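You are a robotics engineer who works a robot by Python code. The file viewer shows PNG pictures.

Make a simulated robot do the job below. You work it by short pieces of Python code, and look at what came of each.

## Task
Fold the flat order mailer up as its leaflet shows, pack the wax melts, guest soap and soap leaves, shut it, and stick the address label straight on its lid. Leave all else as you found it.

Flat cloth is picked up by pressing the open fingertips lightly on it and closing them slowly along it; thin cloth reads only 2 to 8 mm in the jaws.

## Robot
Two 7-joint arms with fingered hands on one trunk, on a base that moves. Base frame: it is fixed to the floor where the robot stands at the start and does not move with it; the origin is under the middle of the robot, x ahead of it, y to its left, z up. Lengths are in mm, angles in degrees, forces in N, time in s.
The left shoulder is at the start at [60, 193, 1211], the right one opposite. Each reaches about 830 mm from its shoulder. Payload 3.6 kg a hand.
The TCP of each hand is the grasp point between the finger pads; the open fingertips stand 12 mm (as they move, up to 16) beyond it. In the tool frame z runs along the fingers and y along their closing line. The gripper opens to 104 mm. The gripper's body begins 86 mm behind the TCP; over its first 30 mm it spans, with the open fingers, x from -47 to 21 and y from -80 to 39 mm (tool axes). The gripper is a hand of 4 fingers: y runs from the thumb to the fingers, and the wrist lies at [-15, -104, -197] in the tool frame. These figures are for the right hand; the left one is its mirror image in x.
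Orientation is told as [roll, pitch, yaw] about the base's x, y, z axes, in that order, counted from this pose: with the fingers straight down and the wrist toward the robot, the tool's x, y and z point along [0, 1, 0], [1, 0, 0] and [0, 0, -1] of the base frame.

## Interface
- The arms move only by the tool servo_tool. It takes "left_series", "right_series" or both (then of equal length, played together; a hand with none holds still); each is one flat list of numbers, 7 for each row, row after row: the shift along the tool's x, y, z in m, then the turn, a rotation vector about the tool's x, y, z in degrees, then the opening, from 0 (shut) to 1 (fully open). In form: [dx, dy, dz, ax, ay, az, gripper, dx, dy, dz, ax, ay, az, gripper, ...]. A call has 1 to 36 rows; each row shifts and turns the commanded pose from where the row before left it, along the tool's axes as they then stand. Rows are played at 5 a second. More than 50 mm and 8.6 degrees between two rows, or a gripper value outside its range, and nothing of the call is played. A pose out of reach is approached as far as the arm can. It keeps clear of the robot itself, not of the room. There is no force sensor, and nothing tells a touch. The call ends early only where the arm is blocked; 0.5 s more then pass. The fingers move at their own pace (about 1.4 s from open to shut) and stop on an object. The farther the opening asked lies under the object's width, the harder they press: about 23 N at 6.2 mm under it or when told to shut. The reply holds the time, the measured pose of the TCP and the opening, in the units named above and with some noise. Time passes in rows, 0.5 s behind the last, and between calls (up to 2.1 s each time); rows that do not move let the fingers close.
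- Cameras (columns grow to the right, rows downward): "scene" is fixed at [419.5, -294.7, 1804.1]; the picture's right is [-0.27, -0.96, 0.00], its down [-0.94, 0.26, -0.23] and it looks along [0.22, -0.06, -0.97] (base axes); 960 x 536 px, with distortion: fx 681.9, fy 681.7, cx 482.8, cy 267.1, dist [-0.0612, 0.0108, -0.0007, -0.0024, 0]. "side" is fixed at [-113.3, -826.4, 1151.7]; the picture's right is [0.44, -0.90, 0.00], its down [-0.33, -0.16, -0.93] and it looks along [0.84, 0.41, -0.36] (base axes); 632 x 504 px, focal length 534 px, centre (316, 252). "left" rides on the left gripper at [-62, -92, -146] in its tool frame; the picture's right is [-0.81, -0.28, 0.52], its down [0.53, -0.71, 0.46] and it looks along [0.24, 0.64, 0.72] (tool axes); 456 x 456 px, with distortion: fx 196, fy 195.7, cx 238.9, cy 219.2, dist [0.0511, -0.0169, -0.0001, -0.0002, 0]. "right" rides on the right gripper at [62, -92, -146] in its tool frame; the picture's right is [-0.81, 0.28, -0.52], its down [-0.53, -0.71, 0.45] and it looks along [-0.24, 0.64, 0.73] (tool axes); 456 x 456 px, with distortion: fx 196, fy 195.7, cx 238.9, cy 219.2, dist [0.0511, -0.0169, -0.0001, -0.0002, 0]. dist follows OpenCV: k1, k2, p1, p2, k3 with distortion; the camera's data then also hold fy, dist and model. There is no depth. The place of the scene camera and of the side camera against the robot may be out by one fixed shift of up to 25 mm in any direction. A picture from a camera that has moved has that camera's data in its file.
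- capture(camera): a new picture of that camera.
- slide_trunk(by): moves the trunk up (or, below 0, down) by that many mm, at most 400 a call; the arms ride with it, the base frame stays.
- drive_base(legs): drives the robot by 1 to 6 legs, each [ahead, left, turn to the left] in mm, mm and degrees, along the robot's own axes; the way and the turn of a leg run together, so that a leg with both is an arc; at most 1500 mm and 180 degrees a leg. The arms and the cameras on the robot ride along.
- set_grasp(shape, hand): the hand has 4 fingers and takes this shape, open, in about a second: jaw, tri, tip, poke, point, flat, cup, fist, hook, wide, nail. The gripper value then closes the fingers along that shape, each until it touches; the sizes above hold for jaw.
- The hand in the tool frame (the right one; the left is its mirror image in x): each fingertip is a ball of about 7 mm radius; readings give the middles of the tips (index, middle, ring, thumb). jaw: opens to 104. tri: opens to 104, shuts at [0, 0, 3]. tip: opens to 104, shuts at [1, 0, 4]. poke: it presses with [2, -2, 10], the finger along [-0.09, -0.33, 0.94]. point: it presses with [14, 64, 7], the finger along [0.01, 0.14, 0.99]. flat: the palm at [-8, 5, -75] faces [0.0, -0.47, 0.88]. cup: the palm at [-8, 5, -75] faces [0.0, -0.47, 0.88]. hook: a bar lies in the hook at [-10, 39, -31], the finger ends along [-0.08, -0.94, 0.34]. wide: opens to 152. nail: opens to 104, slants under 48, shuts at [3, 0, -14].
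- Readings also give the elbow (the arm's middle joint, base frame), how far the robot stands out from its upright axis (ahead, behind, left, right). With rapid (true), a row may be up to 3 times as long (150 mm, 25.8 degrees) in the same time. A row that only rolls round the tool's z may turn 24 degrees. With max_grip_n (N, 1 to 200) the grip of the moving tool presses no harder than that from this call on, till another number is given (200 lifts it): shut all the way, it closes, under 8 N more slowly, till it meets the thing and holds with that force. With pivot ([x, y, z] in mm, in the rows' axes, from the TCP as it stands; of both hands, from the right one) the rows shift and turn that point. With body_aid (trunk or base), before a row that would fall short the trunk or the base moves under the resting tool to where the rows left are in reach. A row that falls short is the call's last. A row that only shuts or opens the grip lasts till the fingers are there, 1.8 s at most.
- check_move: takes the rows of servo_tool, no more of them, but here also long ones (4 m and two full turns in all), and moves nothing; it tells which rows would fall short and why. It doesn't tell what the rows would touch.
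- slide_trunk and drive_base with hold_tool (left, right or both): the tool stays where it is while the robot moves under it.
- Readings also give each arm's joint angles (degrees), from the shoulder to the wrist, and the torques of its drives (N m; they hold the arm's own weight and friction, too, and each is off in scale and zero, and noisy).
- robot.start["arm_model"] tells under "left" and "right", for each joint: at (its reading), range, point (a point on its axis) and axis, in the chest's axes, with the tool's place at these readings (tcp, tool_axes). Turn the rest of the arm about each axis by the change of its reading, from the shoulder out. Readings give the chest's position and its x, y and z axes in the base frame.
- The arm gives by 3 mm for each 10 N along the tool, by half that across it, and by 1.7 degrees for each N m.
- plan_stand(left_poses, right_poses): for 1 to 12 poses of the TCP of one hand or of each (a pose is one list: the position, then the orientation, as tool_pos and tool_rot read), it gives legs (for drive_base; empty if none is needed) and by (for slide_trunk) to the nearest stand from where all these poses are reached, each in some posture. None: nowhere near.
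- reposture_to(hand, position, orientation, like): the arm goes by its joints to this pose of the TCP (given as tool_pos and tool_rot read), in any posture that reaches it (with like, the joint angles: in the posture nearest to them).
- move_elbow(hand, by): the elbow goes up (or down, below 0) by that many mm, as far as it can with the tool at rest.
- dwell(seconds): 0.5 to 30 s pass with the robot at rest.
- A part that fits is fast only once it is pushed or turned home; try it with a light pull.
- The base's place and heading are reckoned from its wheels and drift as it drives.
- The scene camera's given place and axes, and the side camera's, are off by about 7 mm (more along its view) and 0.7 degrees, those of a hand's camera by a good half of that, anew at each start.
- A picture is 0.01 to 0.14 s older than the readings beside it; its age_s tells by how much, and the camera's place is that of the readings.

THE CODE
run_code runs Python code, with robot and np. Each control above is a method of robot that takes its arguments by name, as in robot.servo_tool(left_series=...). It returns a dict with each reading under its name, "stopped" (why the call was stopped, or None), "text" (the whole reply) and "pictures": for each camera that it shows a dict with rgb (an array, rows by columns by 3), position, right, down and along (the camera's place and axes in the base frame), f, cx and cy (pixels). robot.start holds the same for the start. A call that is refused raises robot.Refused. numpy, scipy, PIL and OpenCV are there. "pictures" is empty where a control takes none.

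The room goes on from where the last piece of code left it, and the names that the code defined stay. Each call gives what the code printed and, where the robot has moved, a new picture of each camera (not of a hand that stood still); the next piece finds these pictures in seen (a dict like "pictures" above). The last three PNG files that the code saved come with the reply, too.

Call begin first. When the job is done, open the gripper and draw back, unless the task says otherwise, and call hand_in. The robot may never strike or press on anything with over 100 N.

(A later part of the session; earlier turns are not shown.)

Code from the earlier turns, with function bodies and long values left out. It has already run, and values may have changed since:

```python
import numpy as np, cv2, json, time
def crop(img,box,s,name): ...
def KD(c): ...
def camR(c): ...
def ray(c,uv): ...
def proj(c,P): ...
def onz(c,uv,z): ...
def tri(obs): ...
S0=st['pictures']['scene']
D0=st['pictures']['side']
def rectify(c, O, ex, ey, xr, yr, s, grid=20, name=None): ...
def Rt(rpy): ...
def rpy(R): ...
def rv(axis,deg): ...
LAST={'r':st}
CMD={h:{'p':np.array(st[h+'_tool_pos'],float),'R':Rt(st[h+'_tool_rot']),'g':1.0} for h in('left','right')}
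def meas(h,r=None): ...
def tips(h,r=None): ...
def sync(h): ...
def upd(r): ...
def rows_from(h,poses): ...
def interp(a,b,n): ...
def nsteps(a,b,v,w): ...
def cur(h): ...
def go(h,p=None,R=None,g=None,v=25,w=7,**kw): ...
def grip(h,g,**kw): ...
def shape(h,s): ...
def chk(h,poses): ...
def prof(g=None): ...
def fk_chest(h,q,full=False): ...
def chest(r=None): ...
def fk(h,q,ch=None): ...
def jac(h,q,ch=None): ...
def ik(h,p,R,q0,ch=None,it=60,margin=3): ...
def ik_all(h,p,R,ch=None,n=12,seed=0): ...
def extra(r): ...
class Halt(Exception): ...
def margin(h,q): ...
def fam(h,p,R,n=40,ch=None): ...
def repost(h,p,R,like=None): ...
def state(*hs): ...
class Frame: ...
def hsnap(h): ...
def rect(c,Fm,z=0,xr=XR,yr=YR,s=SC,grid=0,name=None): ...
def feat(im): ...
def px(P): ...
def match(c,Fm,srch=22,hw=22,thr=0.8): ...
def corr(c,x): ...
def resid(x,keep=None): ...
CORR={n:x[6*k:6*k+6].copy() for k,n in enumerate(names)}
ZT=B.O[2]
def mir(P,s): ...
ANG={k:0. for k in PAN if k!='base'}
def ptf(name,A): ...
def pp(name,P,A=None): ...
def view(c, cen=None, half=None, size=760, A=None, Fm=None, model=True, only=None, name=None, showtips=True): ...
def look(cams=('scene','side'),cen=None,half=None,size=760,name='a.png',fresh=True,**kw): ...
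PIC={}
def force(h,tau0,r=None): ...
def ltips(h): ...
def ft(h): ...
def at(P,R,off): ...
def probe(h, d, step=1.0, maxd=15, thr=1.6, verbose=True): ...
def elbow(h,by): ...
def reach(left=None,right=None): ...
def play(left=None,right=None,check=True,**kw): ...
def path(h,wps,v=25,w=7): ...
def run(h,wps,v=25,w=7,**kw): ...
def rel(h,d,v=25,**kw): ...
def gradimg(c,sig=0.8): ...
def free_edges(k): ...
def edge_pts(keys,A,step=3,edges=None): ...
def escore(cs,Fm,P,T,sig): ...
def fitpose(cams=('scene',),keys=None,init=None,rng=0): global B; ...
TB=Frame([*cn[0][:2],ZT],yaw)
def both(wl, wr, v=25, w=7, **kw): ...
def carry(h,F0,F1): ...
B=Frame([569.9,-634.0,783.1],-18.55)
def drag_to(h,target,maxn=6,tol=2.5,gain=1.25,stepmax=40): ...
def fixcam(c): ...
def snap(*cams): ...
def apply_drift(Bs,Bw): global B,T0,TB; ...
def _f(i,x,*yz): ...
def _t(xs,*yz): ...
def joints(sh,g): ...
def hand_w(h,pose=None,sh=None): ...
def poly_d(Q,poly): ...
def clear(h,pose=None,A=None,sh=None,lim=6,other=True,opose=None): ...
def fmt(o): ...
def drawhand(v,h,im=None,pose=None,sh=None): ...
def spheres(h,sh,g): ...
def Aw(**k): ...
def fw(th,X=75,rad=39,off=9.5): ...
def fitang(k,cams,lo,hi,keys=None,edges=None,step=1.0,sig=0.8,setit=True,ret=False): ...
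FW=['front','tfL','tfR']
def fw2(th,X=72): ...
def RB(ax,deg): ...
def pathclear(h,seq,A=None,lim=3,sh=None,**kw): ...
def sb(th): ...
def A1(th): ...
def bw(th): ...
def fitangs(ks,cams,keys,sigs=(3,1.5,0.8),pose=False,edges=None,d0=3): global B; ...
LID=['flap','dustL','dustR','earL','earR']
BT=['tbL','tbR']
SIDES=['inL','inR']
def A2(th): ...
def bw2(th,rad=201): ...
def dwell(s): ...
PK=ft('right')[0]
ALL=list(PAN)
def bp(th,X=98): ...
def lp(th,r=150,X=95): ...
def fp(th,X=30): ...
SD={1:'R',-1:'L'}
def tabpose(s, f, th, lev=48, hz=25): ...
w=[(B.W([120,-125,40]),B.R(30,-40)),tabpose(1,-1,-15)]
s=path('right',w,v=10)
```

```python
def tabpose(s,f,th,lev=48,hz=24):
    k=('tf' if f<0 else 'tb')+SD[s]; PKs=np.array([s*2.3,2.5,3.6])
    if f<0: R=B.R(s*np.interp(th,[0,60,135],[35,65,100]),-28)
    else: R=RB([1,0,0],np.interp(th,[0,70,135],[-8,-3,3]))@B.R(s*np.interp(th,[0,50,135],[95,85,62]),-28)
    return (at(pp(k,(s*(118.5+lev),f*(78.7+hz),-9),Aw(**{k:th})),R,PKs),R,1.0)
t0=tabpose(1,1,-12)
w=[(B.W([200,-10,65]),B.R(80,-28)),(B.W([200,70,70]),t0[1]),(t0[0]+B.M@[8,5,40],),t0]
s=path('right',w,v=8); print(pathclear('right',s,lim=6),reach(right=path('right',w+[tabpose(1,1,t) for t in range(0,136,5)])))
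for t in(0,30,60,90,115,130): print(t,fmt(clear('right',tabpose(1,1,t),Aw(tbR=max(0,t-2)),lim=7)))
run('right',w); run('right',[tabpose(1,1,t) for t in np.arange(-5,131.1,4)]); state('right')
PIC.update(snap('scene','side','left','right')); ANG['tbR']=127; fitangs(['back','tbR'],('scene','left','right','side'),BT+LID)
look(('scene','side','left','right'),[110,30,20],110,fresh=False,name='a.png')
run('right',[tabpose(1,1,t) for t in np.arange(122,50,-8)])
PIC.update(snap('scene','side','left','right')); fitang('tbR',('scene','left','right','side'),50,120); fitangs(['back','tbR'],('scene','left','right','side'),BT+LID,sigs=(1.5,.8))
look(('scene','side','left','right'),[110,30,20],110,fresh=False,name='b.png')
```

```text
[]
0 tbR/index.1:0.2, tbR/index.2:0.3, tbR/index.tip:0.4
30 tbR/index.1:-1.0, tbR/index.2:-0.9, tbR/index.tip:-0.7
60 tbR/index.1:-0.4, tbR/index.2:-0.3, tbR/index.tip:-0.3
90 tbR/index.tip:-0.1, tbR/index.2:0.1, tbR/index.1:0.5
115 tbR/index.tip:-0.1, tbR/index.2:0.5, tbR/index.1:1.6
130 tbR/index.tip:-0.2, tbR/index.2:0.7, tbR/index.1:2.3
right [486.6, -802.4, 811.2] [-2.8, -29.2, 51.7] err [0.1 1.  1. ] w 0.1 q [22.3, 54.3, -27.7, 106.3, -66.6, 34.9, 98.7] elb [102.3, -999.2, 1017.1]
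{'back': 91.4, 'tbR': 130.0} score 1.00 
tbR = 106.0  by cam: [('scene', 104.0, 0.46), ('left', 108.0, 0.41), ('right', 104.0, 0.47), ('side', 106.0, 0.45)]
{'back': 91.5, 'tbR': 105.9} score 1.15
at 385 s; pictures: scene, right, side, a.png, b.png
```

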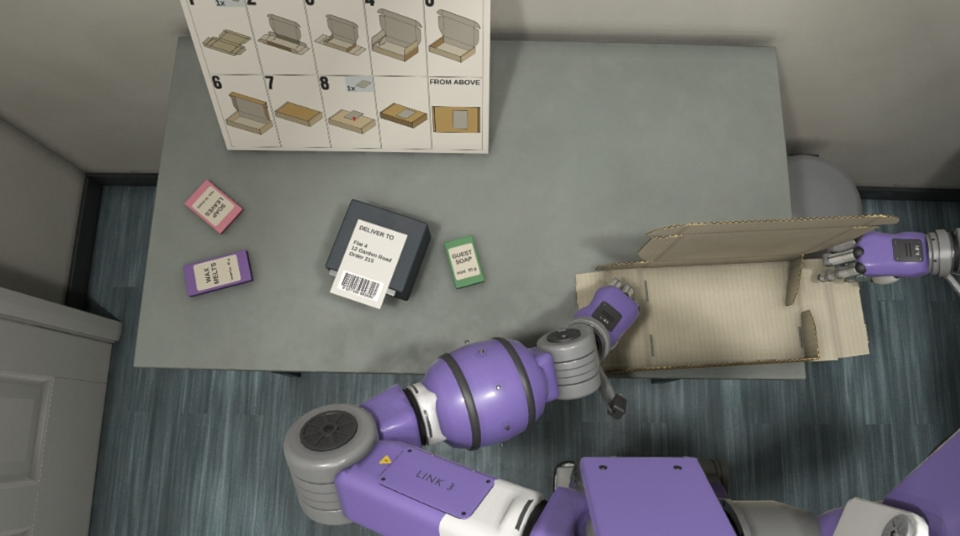

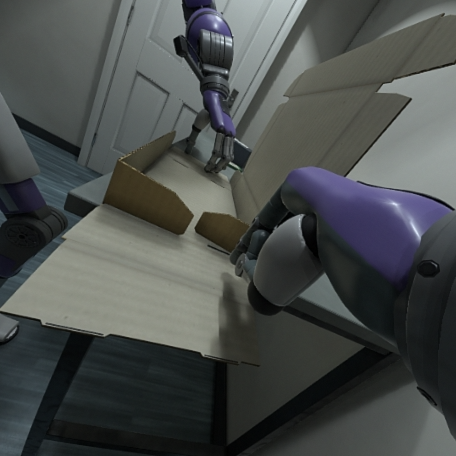

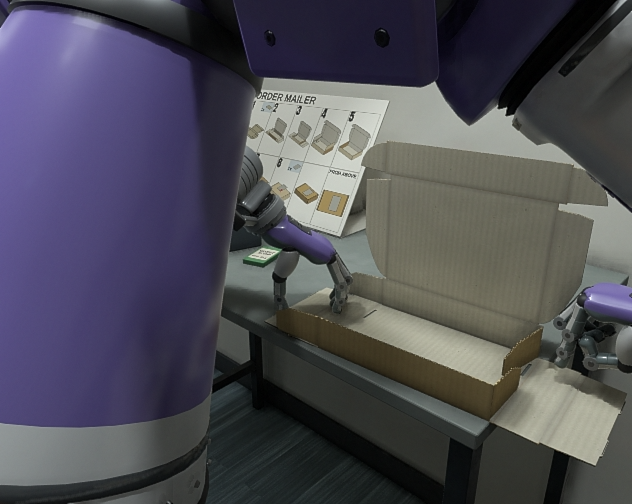

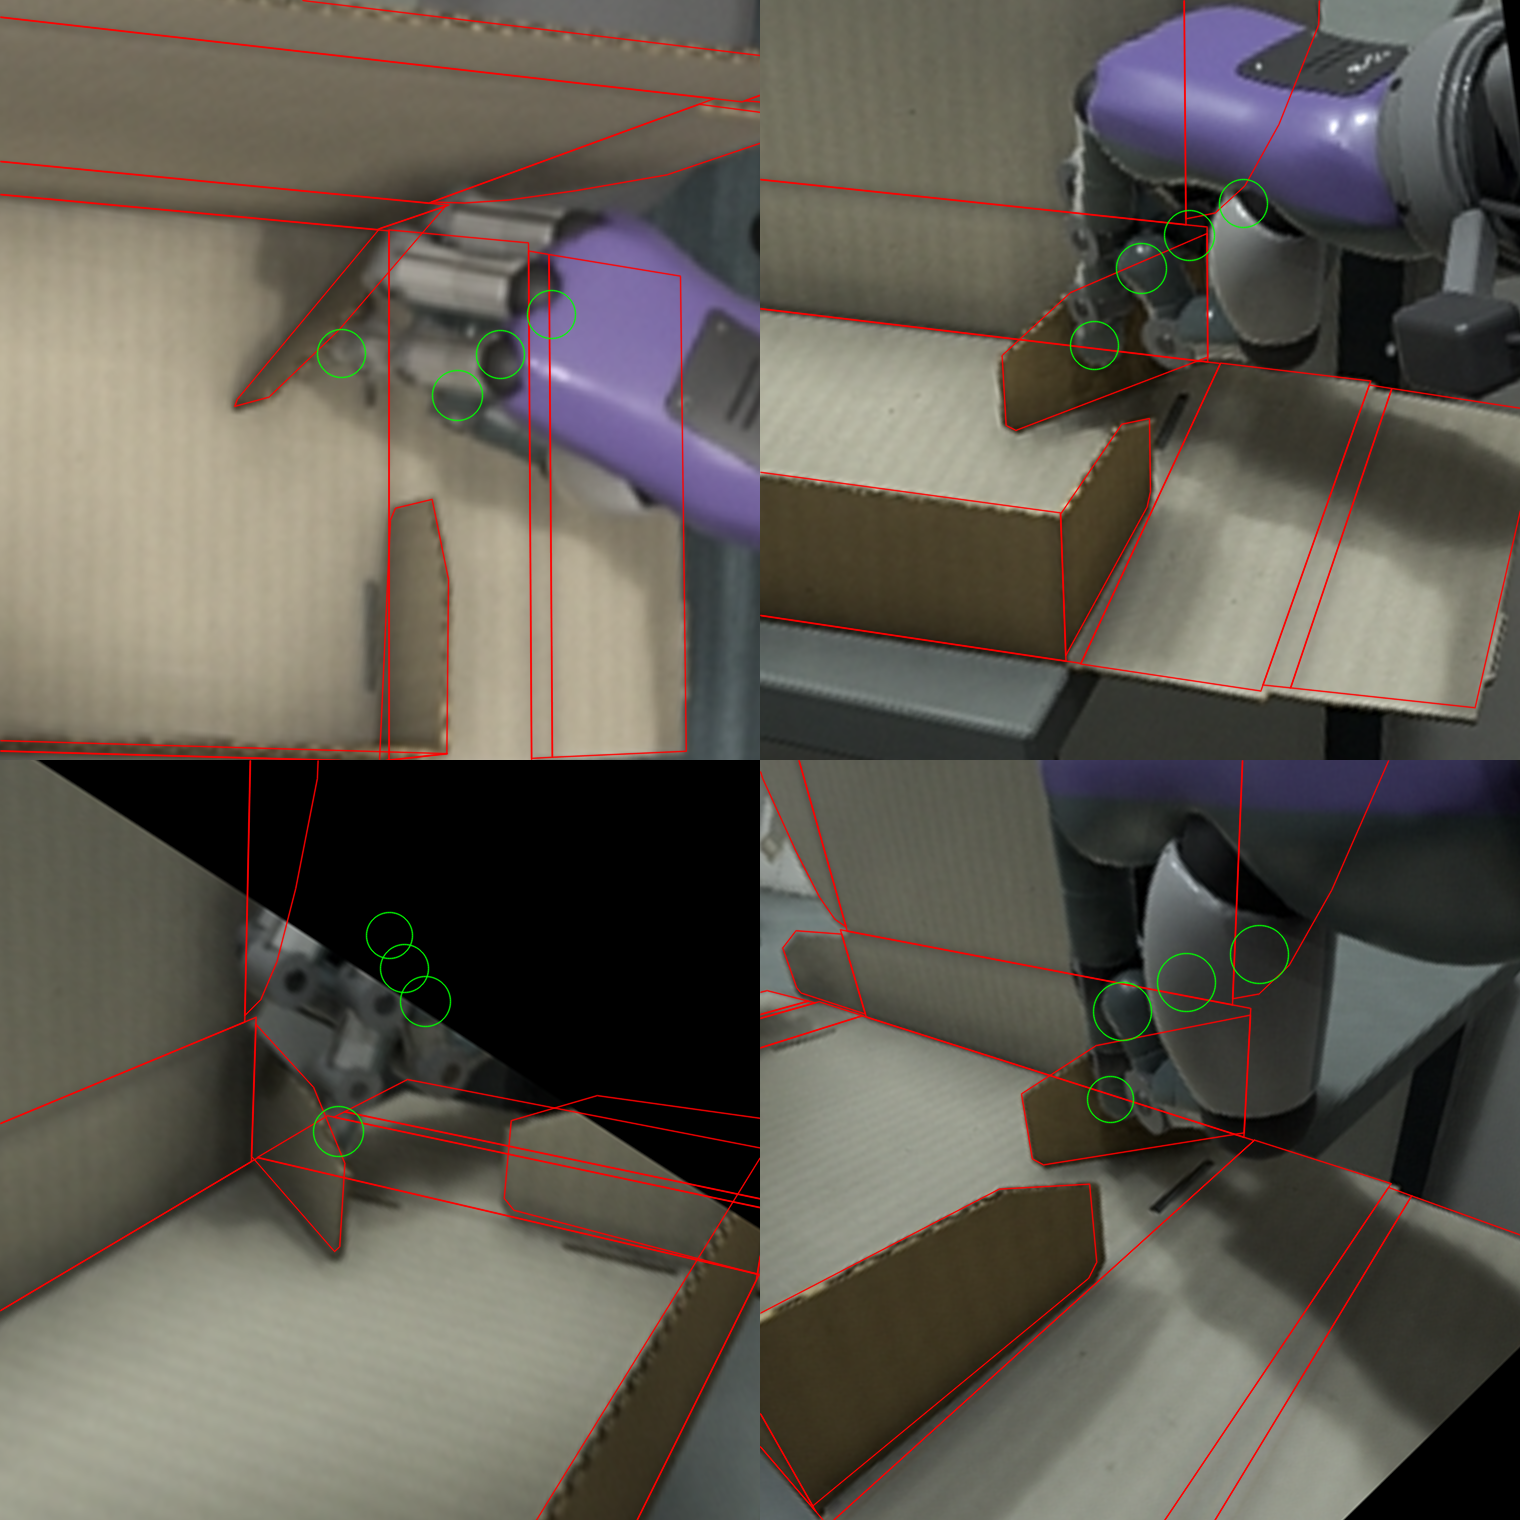

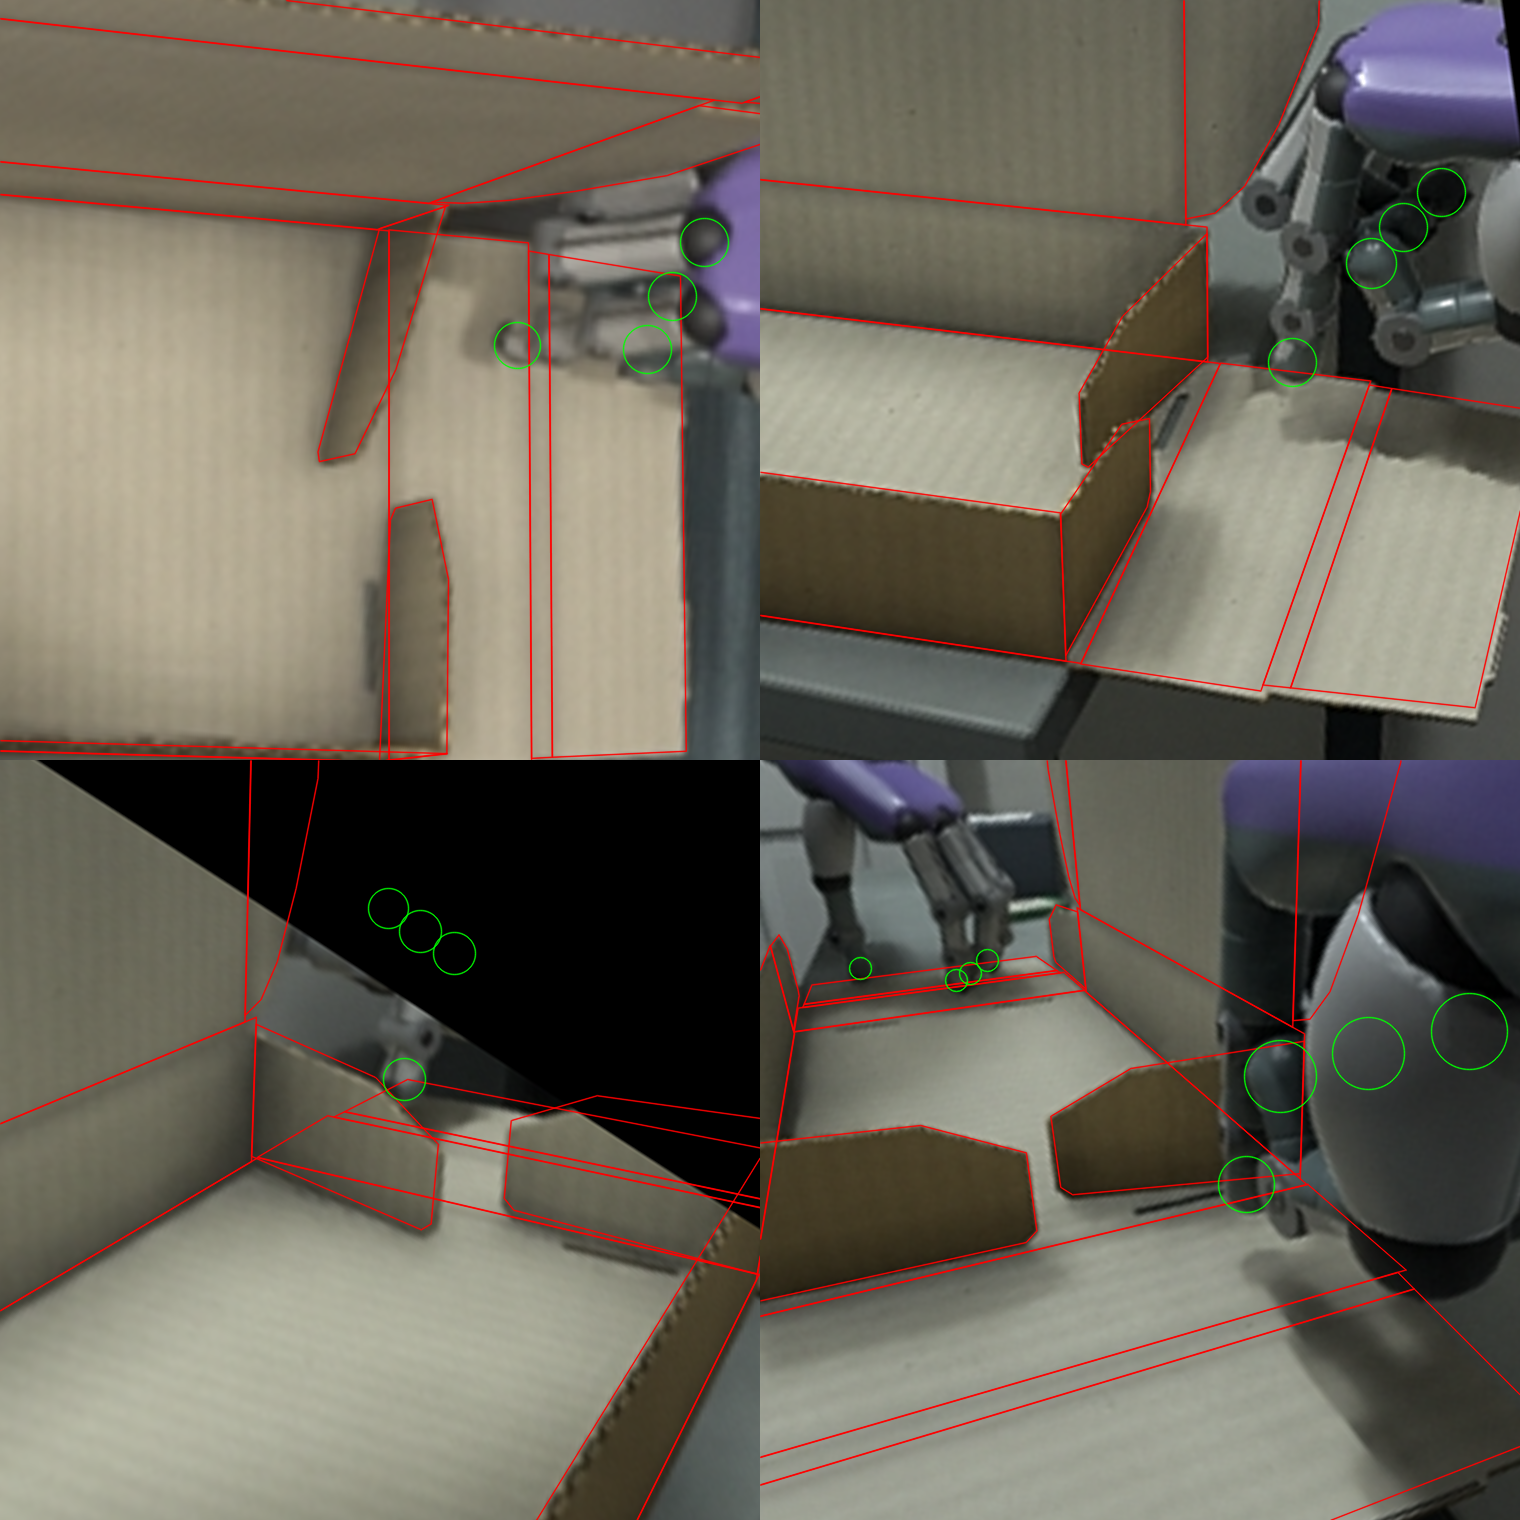

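```python
def tabback(s,f,th,lev=57,hz=26,up=0):
    k=('tf' if f<0 else 'tb')+SD[s]; PKs=np.array([s*2.3,2.5,3.6]); R=B.R(s*55,-12)
    return (at(pp(k,(s*(118.5+lev),f*(78.7+hz),8),Aw(**{k:th}))+[0,0,up],R,PKs),R,1.0)
w=[(B.W([160,25,70]),B.R(70,-22)),tabback(1,1,120,up=40),tabback(1,1,120)]
s=path('right',w,v=8); print(pathclear('right',s,lim=6),reach(right=s))
for t in(106,95,87): print(t,fmt(clear('right',tabback(1,1,t),Aw(tbR=t),lim=7)))
run('right',w); run('right',[tabback(1,1,t) for t in np.arange(112,86.9,-2.5)]); run('right',[tabback(1,1,t) for t in (92,100,108)]+[tabback(1,1,108,up=45)])
PIC.update(snap('scene','side','left','right')); fitang('tbR',('scene','left','right','side'),70,120); fitangs(['back','tbR'],('scene','left','right','side'),BT+LID,sigs=(1.5,.8))
look(('scene','side','left','right'),[110,30,20],110,fresh=False,name='b.png')
```

```text
lid/palm:-2.0, dustR/palm:-0.8, lid/ring.0:1.2, dustR/ring.0:4.8 []
106 tbR/index.tip:-1.1, tbR/index.2:0.3, tbR/index.1:4.3, dustR/palm:5.9, lid/palm:6.0
95 tbR/index.tip:-1.0, tbR/index.2:0.4, tbR/index.1:4.3
87 tbR/index.tip:-0.9, tbR/index.2:0.5, tbR/index.1:4.3
tbR = 85.0  by cam: [('scene', 86.0, 0.21), ('left', 86.0, 0.39), ('right', 85.0, 0.19), ('side', 77.0, 0.33)]
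{'back': 90.2, 'tbR': 85.4} score 0.83
at 391 s; pictures: scene, right, side, b.png
```

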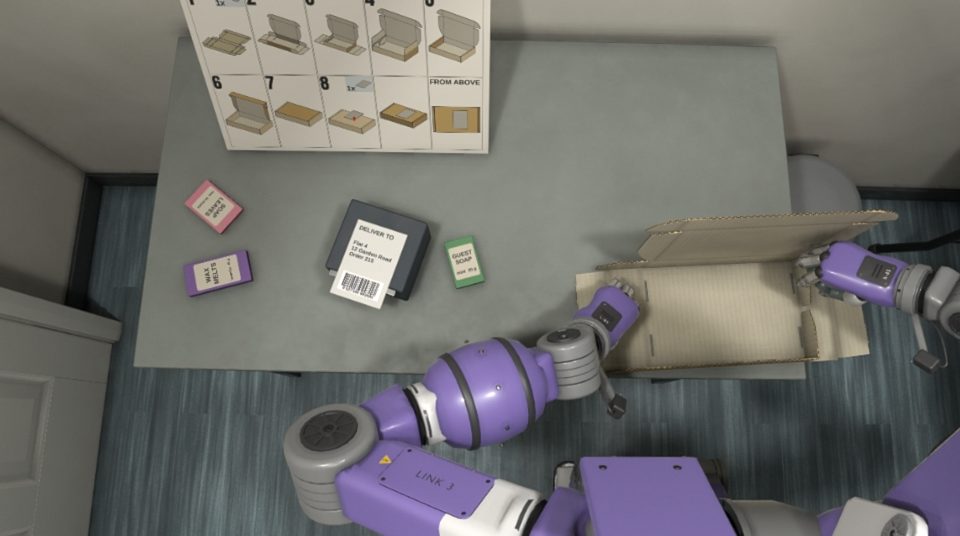

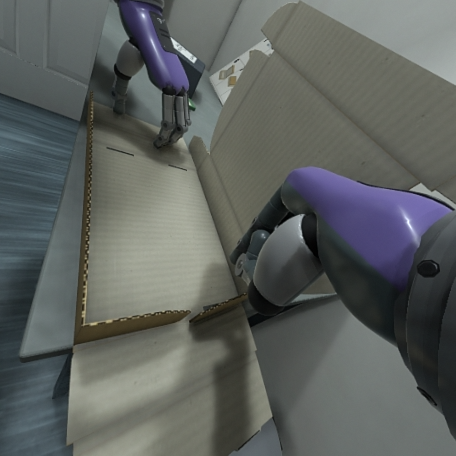

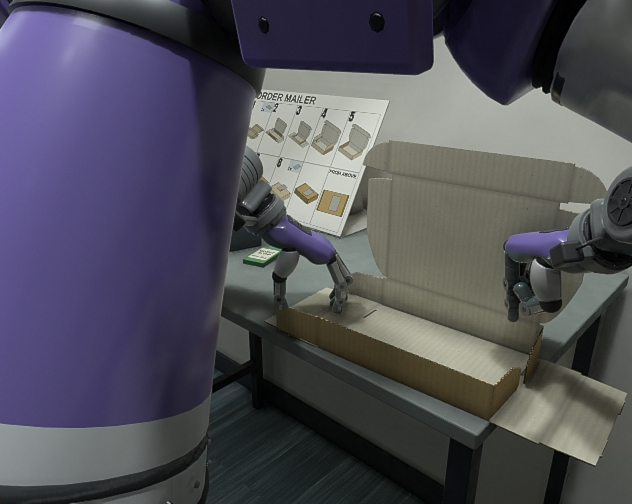

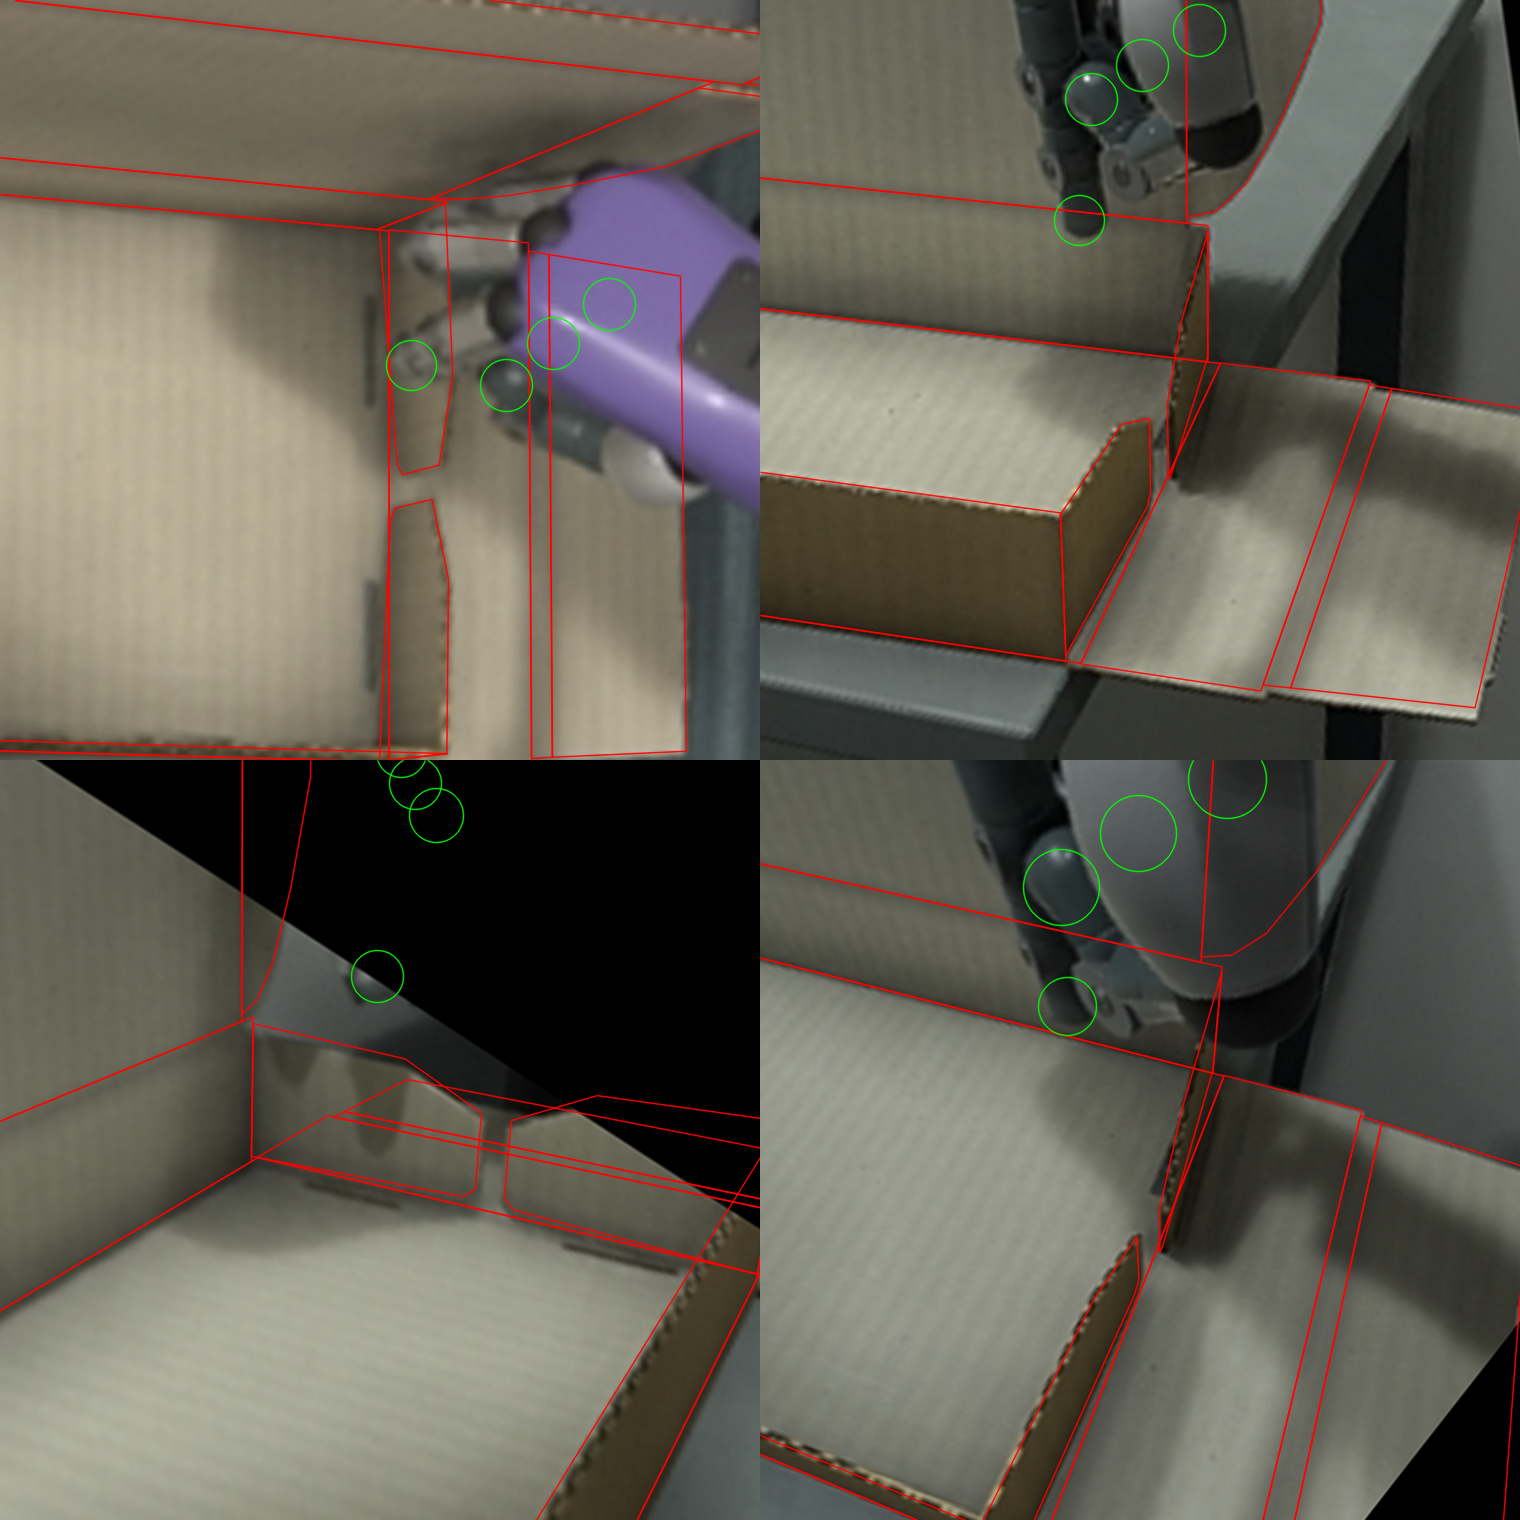

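```python
run('right',[(B.W([130,-15,100]),B.R(75,-15))]); shape('right','jaw'); grip('right',0.8)
pinR=(B.W([42,-8,11]),B.R(82,0.5),0.8)
w=[(pinR[0]+[0,0,70],pinR[1]),(pinR[0]+[0,0,4],)]
print(pathclear('right',path('right',w,v=8),lim=4))
run('right',w+[(pinR[0]+[0,0,-4],None,None,2)]); state('right'); print(ltips('right'))
run('left',[(CMD['left']['p']+[0,0,12],None,None,4),(B.W([-215,-20,75]),B.R(-45,-20))]); shape('left','poke'); print(ft('left')[0])
PIC.update(snap('scene','side','left','right')); fitangs(['back','front'],('scene','side','right'),ALL,pose=True,sigs=(1.5,.8))
t0=tabpose(-1,-1,-15)
w=[(B.W([-200,-90,75]),B.R(-35,-35)),(t0[0]+[0,0,40],t0[1]),t0]
s=path('left',w,v=8); print(pathclear('left',s,lim=6),reach(left=path('left',w+[tabpose(-1,-1,t) for t in range(0,136,5)])))
for t in(0,60,130): print(t,fmt(clear('left',tabpose(-1,-1,t),Aw(tfL=max(0,t-2)),lim=7)))
state()
```

```text
base/middle.tip:3.1, base/index.tip:3.8
right [456.1, -738.0, 793.7] [-0.2, -0.1, 69.5] err [1.7 0.5 3.6] w 81.3 q [48.4, 49.3, -54.1, 116.2, -110.7, 57.7, 141.8] elb [192.7, -1001.7, 1017.2]
[[ -8.3  -5.6   6.3]
 [ -4.9  11.2   7.4]
 [ -3.7  26.3  11. ]
 [ 91.  -13.1   8.2]]
[-2.8 -2.1  2.4]
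{'back': 90.2, 'front': 90.4} score 0.88 [-0. -0.  0.]
 []
0 tfL/index.tip:1.1, tfL/index.2:2.0, tfL/index.1:3.7
60 tfL/index.tip:-0.1, tfL/index.2:0.4, tfL/index.1:1.5
130 tfL/index.1:-0.2, tfL/index.2:-0.2, tfL/index.tip:-0.1
left [499.3, -483.8, 857.1] [0.0, -19.8, -57.4] err [ 1.   1.3 -1. ] w 0.0 q [32.9, 84.8, -62.9, 138.7, -28.0, -21.0, 81.3] elb [365.0, -100.5, 1157.6]
right [456.1, -738.1, 794.1] [-0.2, -0.2, 69.6] err [1.7 0.4 4. ] w 81.8 q [48.3, 49.4, -54.0, 116.3, -110.6, 57.6, 141.7] elb [191.7, -1000.4, 1017.6]
at 401 s; pictures: scene, right, left, side
```

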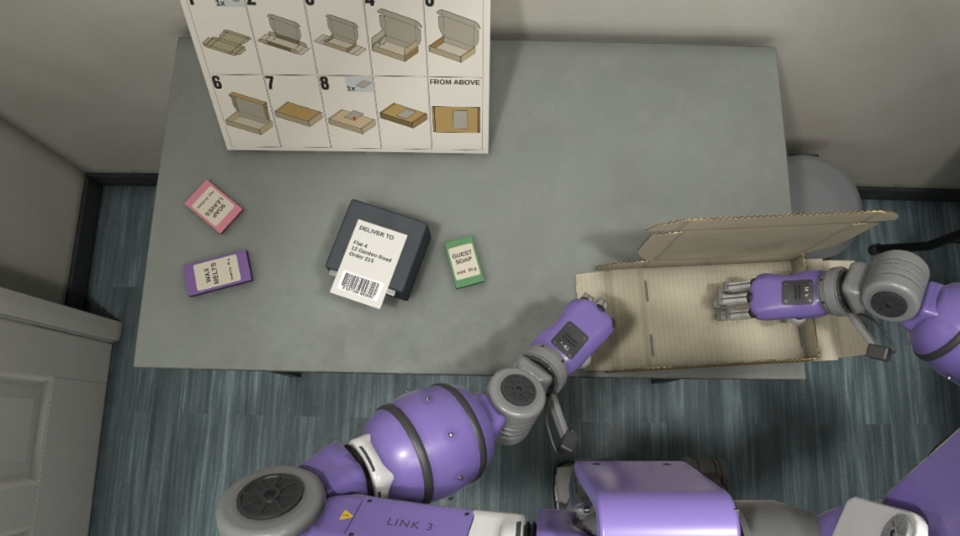

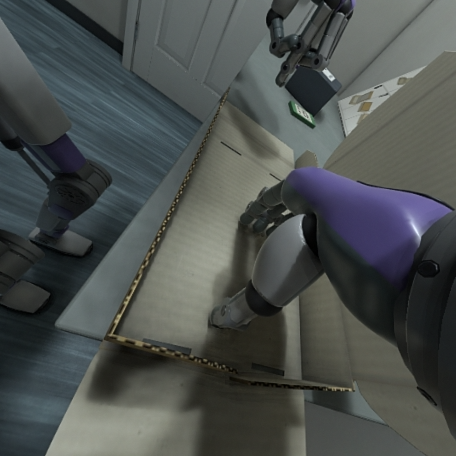

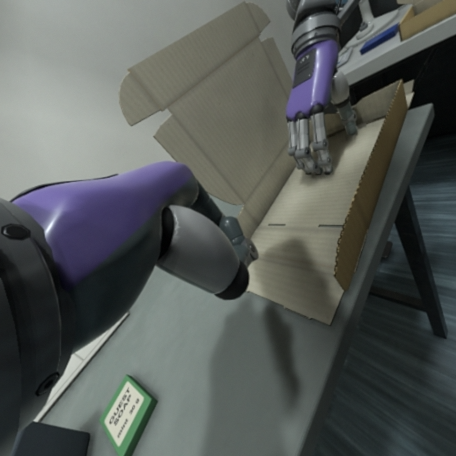

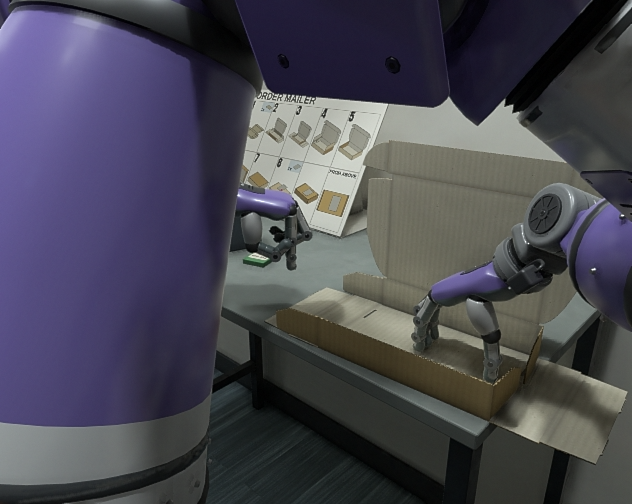

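```python
def fx(c,n): c=fixcam(corr(c,CORR[n])); c['name']=n; return c
Sc,Dc=fx(S0,'scene'),fx(D0,'side')
for n,a,b in [('lab FL',(330.2,292.5),(174.5,207.3)),('lab FR',(380,309),(185.5,218.3)),('lab BR',(407.7,235),(243,208.8)),('lab BL',(358.3,219),(230,199.3)),('pr BR',(426.5,223),(259,210.3)),('pr BL',(352.7,199),(236,196.7)),('pr FR',(402,292),(206,219))]:
    P,e=tri([(Sc,a),(Dc,b)]); print(n,TB.L(P),e)
print('leaflet',TB.L(onz(Sc,[(489,153),(228,150)],ZT-1.5)), 'top R',TB.L(tri([(Dc,(389,100)),(fx(S0,'scene'),(490,-20))])[0]))
def armclear(h,q=None):
    q=LAST['r'][h+'_joint angles'] if q is None else q; _,_,pts,_=fk(h,q); L=TB.L(pts)
    t=np.linspace(0,1,8)[:,None]; C=L[4]+(L[5]-L[4])*t; r=np.array([45,60,68,70,68,60,50,52.]); C=np.vstack([C,L[3]]); r=np.r_[r,58]
    box=lambda lo,hi: float((np.linalg.norm(np.maximum(np.maximum(np.array(lo)-C,C-np.array(hi)),0),axis=1)-r).min().round())
    return {'printer':box([-715,95,0],[-570,260,78]),'leaflet':box([-915,350,0],[-485,557,280]),'table':box([-1014,0,-30],[0,557,0]),'wall':box([-1500,570,-800],[1000,900,1500])}
run('left',w); print(armclear('left'))
run('left',[tabpose(-1,-1,t) for t in np.arange(-5,70.1,5)]); print(armclear('left'))
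run('left',[tabpose(-1,-1,t) for t in np.arange(75,130.1,5)]); state('left'); print(armclear('left'))
PIC.update(snap('scene','side','left','right')); ANG['tfL']=127; fitangs(['front','tfL'],('scene','left','right','side'),FW)
run('left',[tabpose(-1,-1,t) for t in np.arange(122,50,-8)])
PIC.update(snap('scene','side','left','right')); fitang('tfL',('scene','left','right','side'),50,120); fitangs(['front','tfL'],('scene','left','right','side'),FW,sigs=(1.5,.8))
look(('scene','side','left','right'),[-110,-20,20],130,fresh=False,name='b.png')
```

```text
lab FL [-706.6  106.5   73.4] [0.8, 0.8]
lab FR [-635.1   83.9   72. ] [0.2, 0.2]
lab BR [-600.4  192.4   73.6] [0.1, 0.1]
lab BL [-672.7  216.4   73.4] [1.3, 1.3]
pr BR [-574.3  211.2   71.9] [0.3, 0.3]
pr BL [-684.7  245.2   71.3] [1.4, 1.4]
pr FR [-605.4  108.7   71.5] [0.2, 0.2]
leaflet [[-484.6  352.3   -1.5]
 [-906.6  350.8   -1.5]] top R [-483.4  486.1  262.9]
{'printer': 244.0, 'leaflet': 464.0, 'table': 172.0, 'wall': 683.0}
{'printer': 122.0, 'leaflet': 314.0, 'table': 98.0, 'wall': 531.0}
left [460.3, -589.8, 805.7] [1.5, -27.6, -102.3] err [ 0.2  6.5 -3.1] w 0.0 q [108.7, 46.8, -146.9, 113.9, -122.5, -25.2, 173.2] elb [533.7, -240.2, 1170.4]
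{'printer': 111.0, 'leaflet': 229.0, 'table': 99.0, 'wall': 449.0}
{'front': 89.8, 'tfL': 119.1} score 1.16 
tfL = 76.0  by cam: [('scene', 75.0, 0.47), ('left', 95.0, 0.37), ('right', 78.0, 0.56), ('side', 76.0, 0.79)]
{'front': 90.4, 'tfL': 75.6} score 1.35
at 411 s; pictures: scene, left, side, b.png
```

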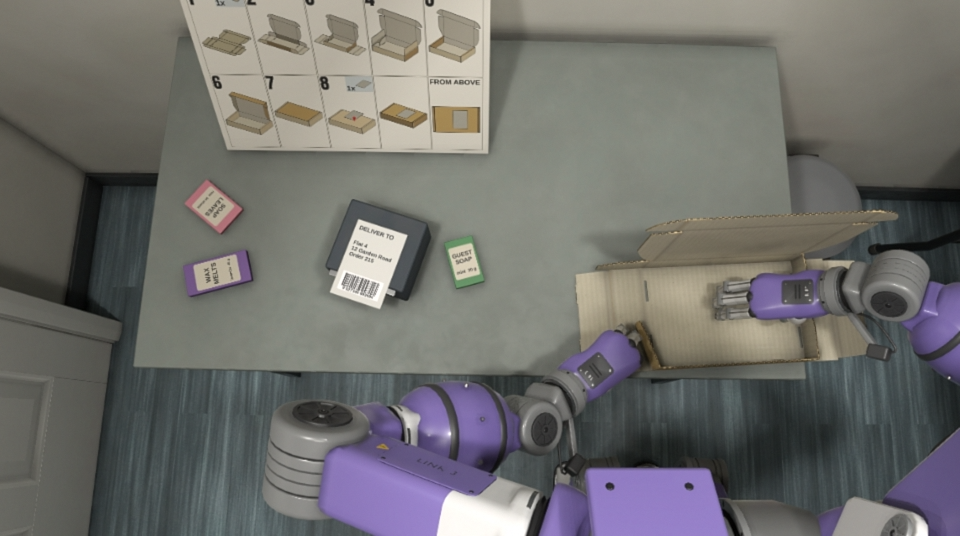

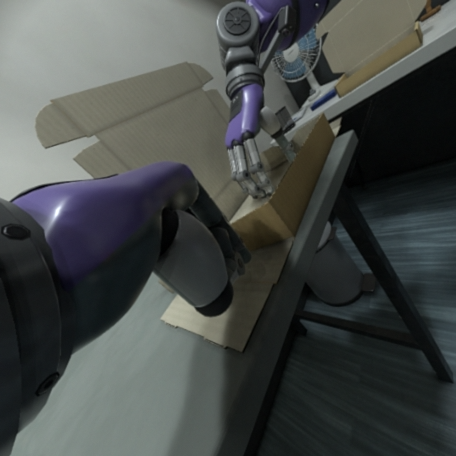

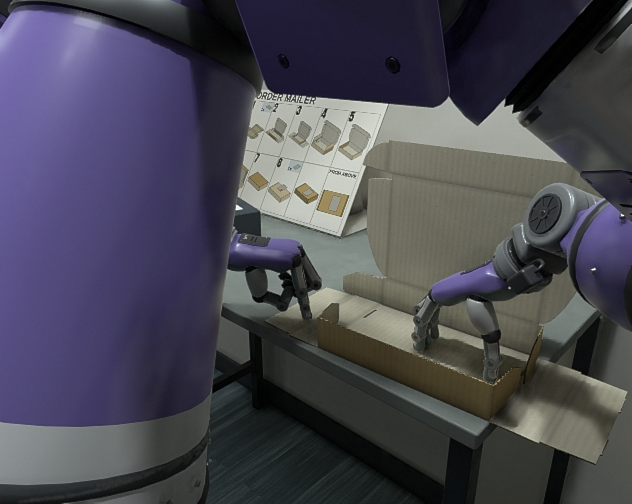

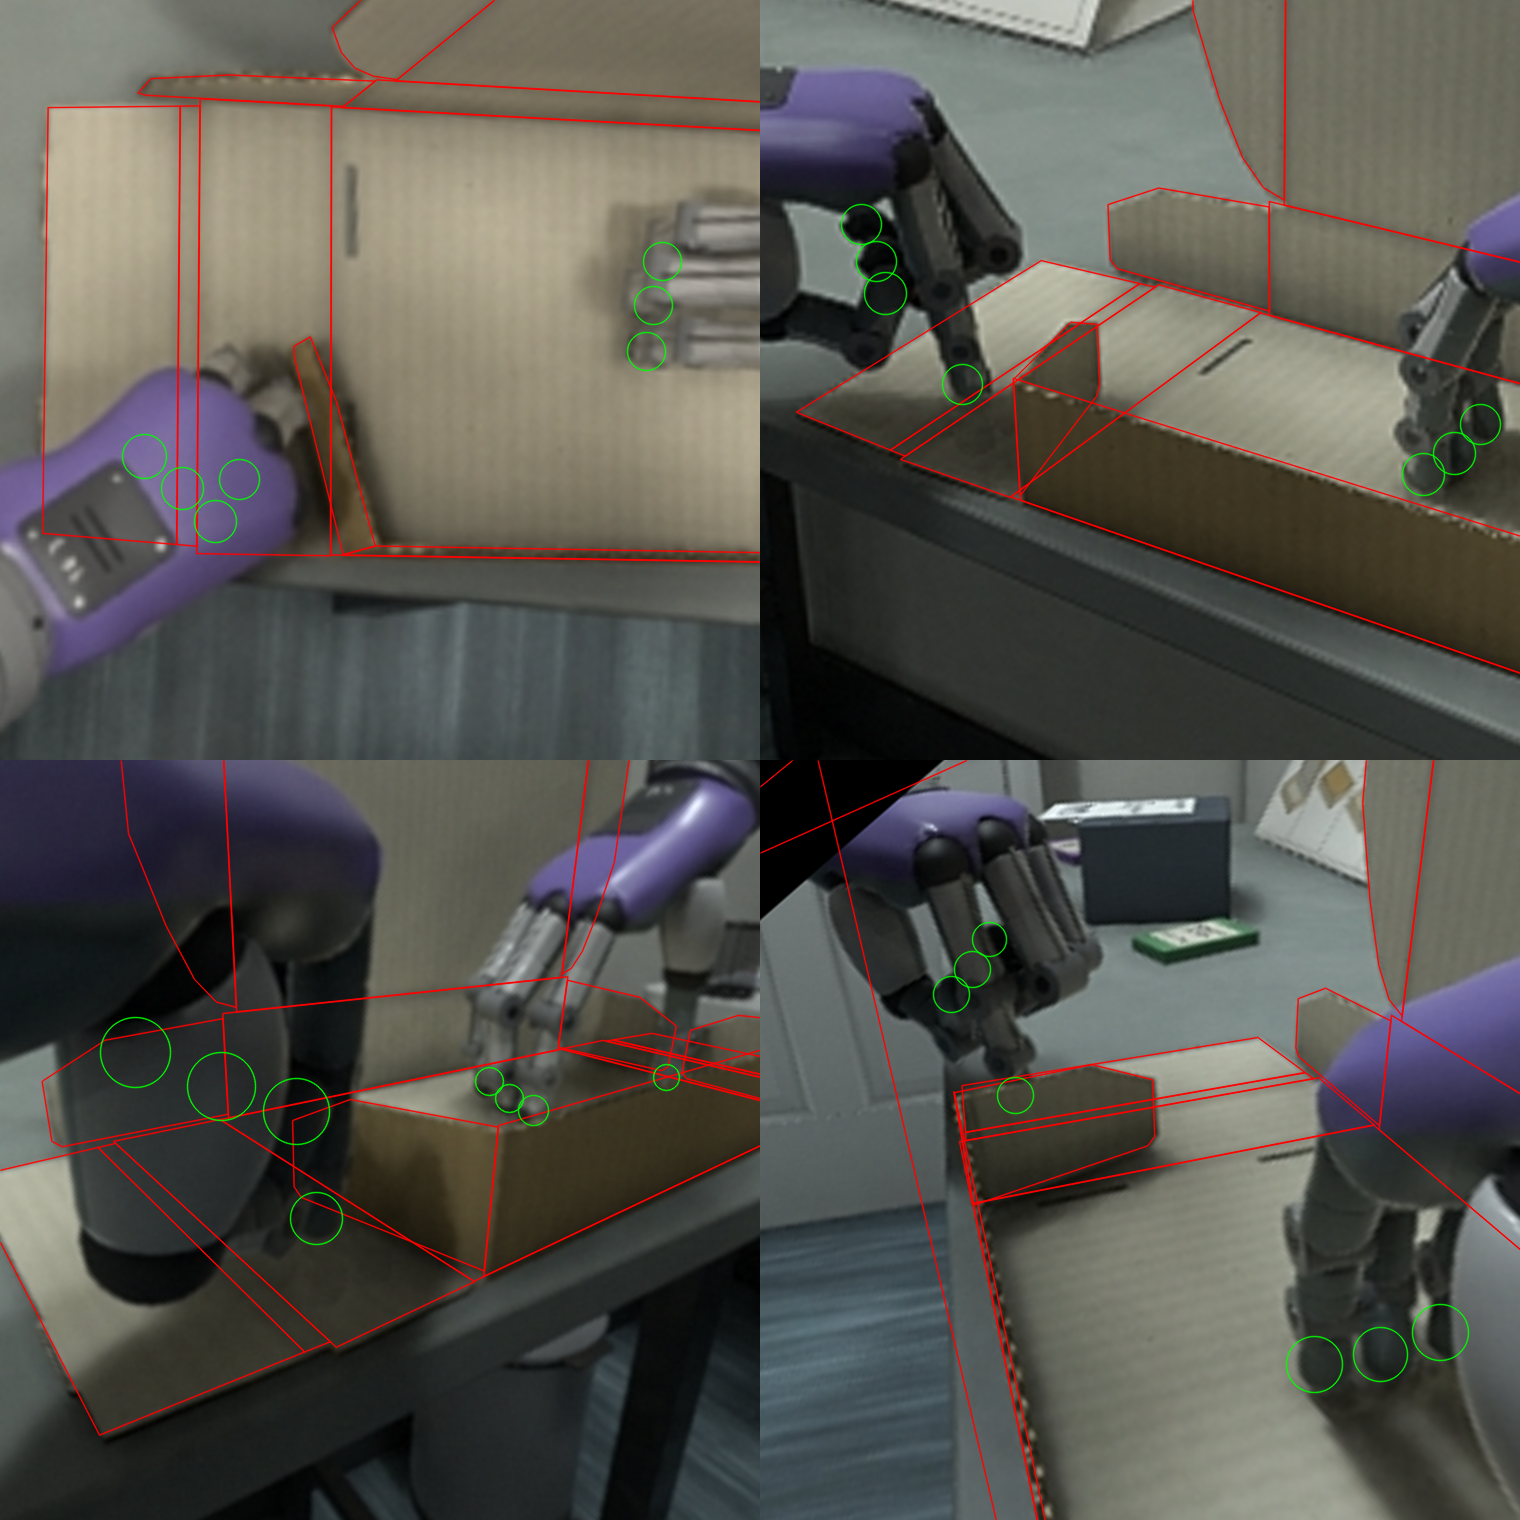

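```python
state('left')
def best(h,p,R,near=None,n=24,minelb=170):
    s=ik_all(h,p,R,None,n); 
    def sc(q):
        m=margin(h,q); e=TB.L(fk(h,q)[2][3])
        return min(np.delete(m,3).min(),45)+min(abs(q[5]),40)*0.5-0.3*max(0,minelb+80-e[2])-(0.1*np.abs(q-near).sum() if near is not None else 0)
    s.sort(key=lambda q:-sc(q)); return s
p=B.W([-215,-10,110]); R=B.R(-80,-25)
run('left',[(CMD['left']['p']+B.M@[-25,0,60],),(p,B.R(-65,-25))])
s=best('left',p,R)
for q in s[:5]: print(q,TB.L(fk('left',q)[2][3]),armclear('left',q))
```

```text
left [453.3, -530.1, 806.7] [1.6, -28.3, -68.7] err [-10.2   7.6  -2.5] w 0.0 q [75.5, 71.0, -121.5, 128.4, -76.4, -30.6, 118.2] elb [423.5, -140.4, 1117.7]
[  5.4  60.3  -1.7 122.9 109.9 -52.1 -68.8] [-629.9 -218.7  272.1] {'printer': 131.0, 'leaflet': 253.0, 'table': 181.0, 'wall': 473.0}
[ 10.2  73.7 -14.7 122.9 -57.   39.1 102.1] [-656.7 -191.8  329.8] {'printer': 131.0, 'leaflet': 253.0, 'table': 193.0, 'wall': 473.0}
[ 50.8  84.  -62.6 122.9 -37.4  29.3  86. ] [-667.1 -158.3  382.4] {'printer': 131.0, 'leaflet': 254.0, 'table': 193.0, 'wall': 474.0}
[  7.   42.4   8.4 123.  -81.8  70.8 116.5] [-572.7 -235.6  202.6] {'printer': 131.0, 'leaflet': 254.0, 'table': 159.0, 'wall': 474.0}
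[-32.7 113.8   6.1 122.9  28.4  26.9  27.1] [-644.2  -72.8  474.5] {'printer': 131.0, 'leaflet': 254.0, 'table': 193.0, 'wall': 474.0}
at 413 s; pictures: scene, left, side
```

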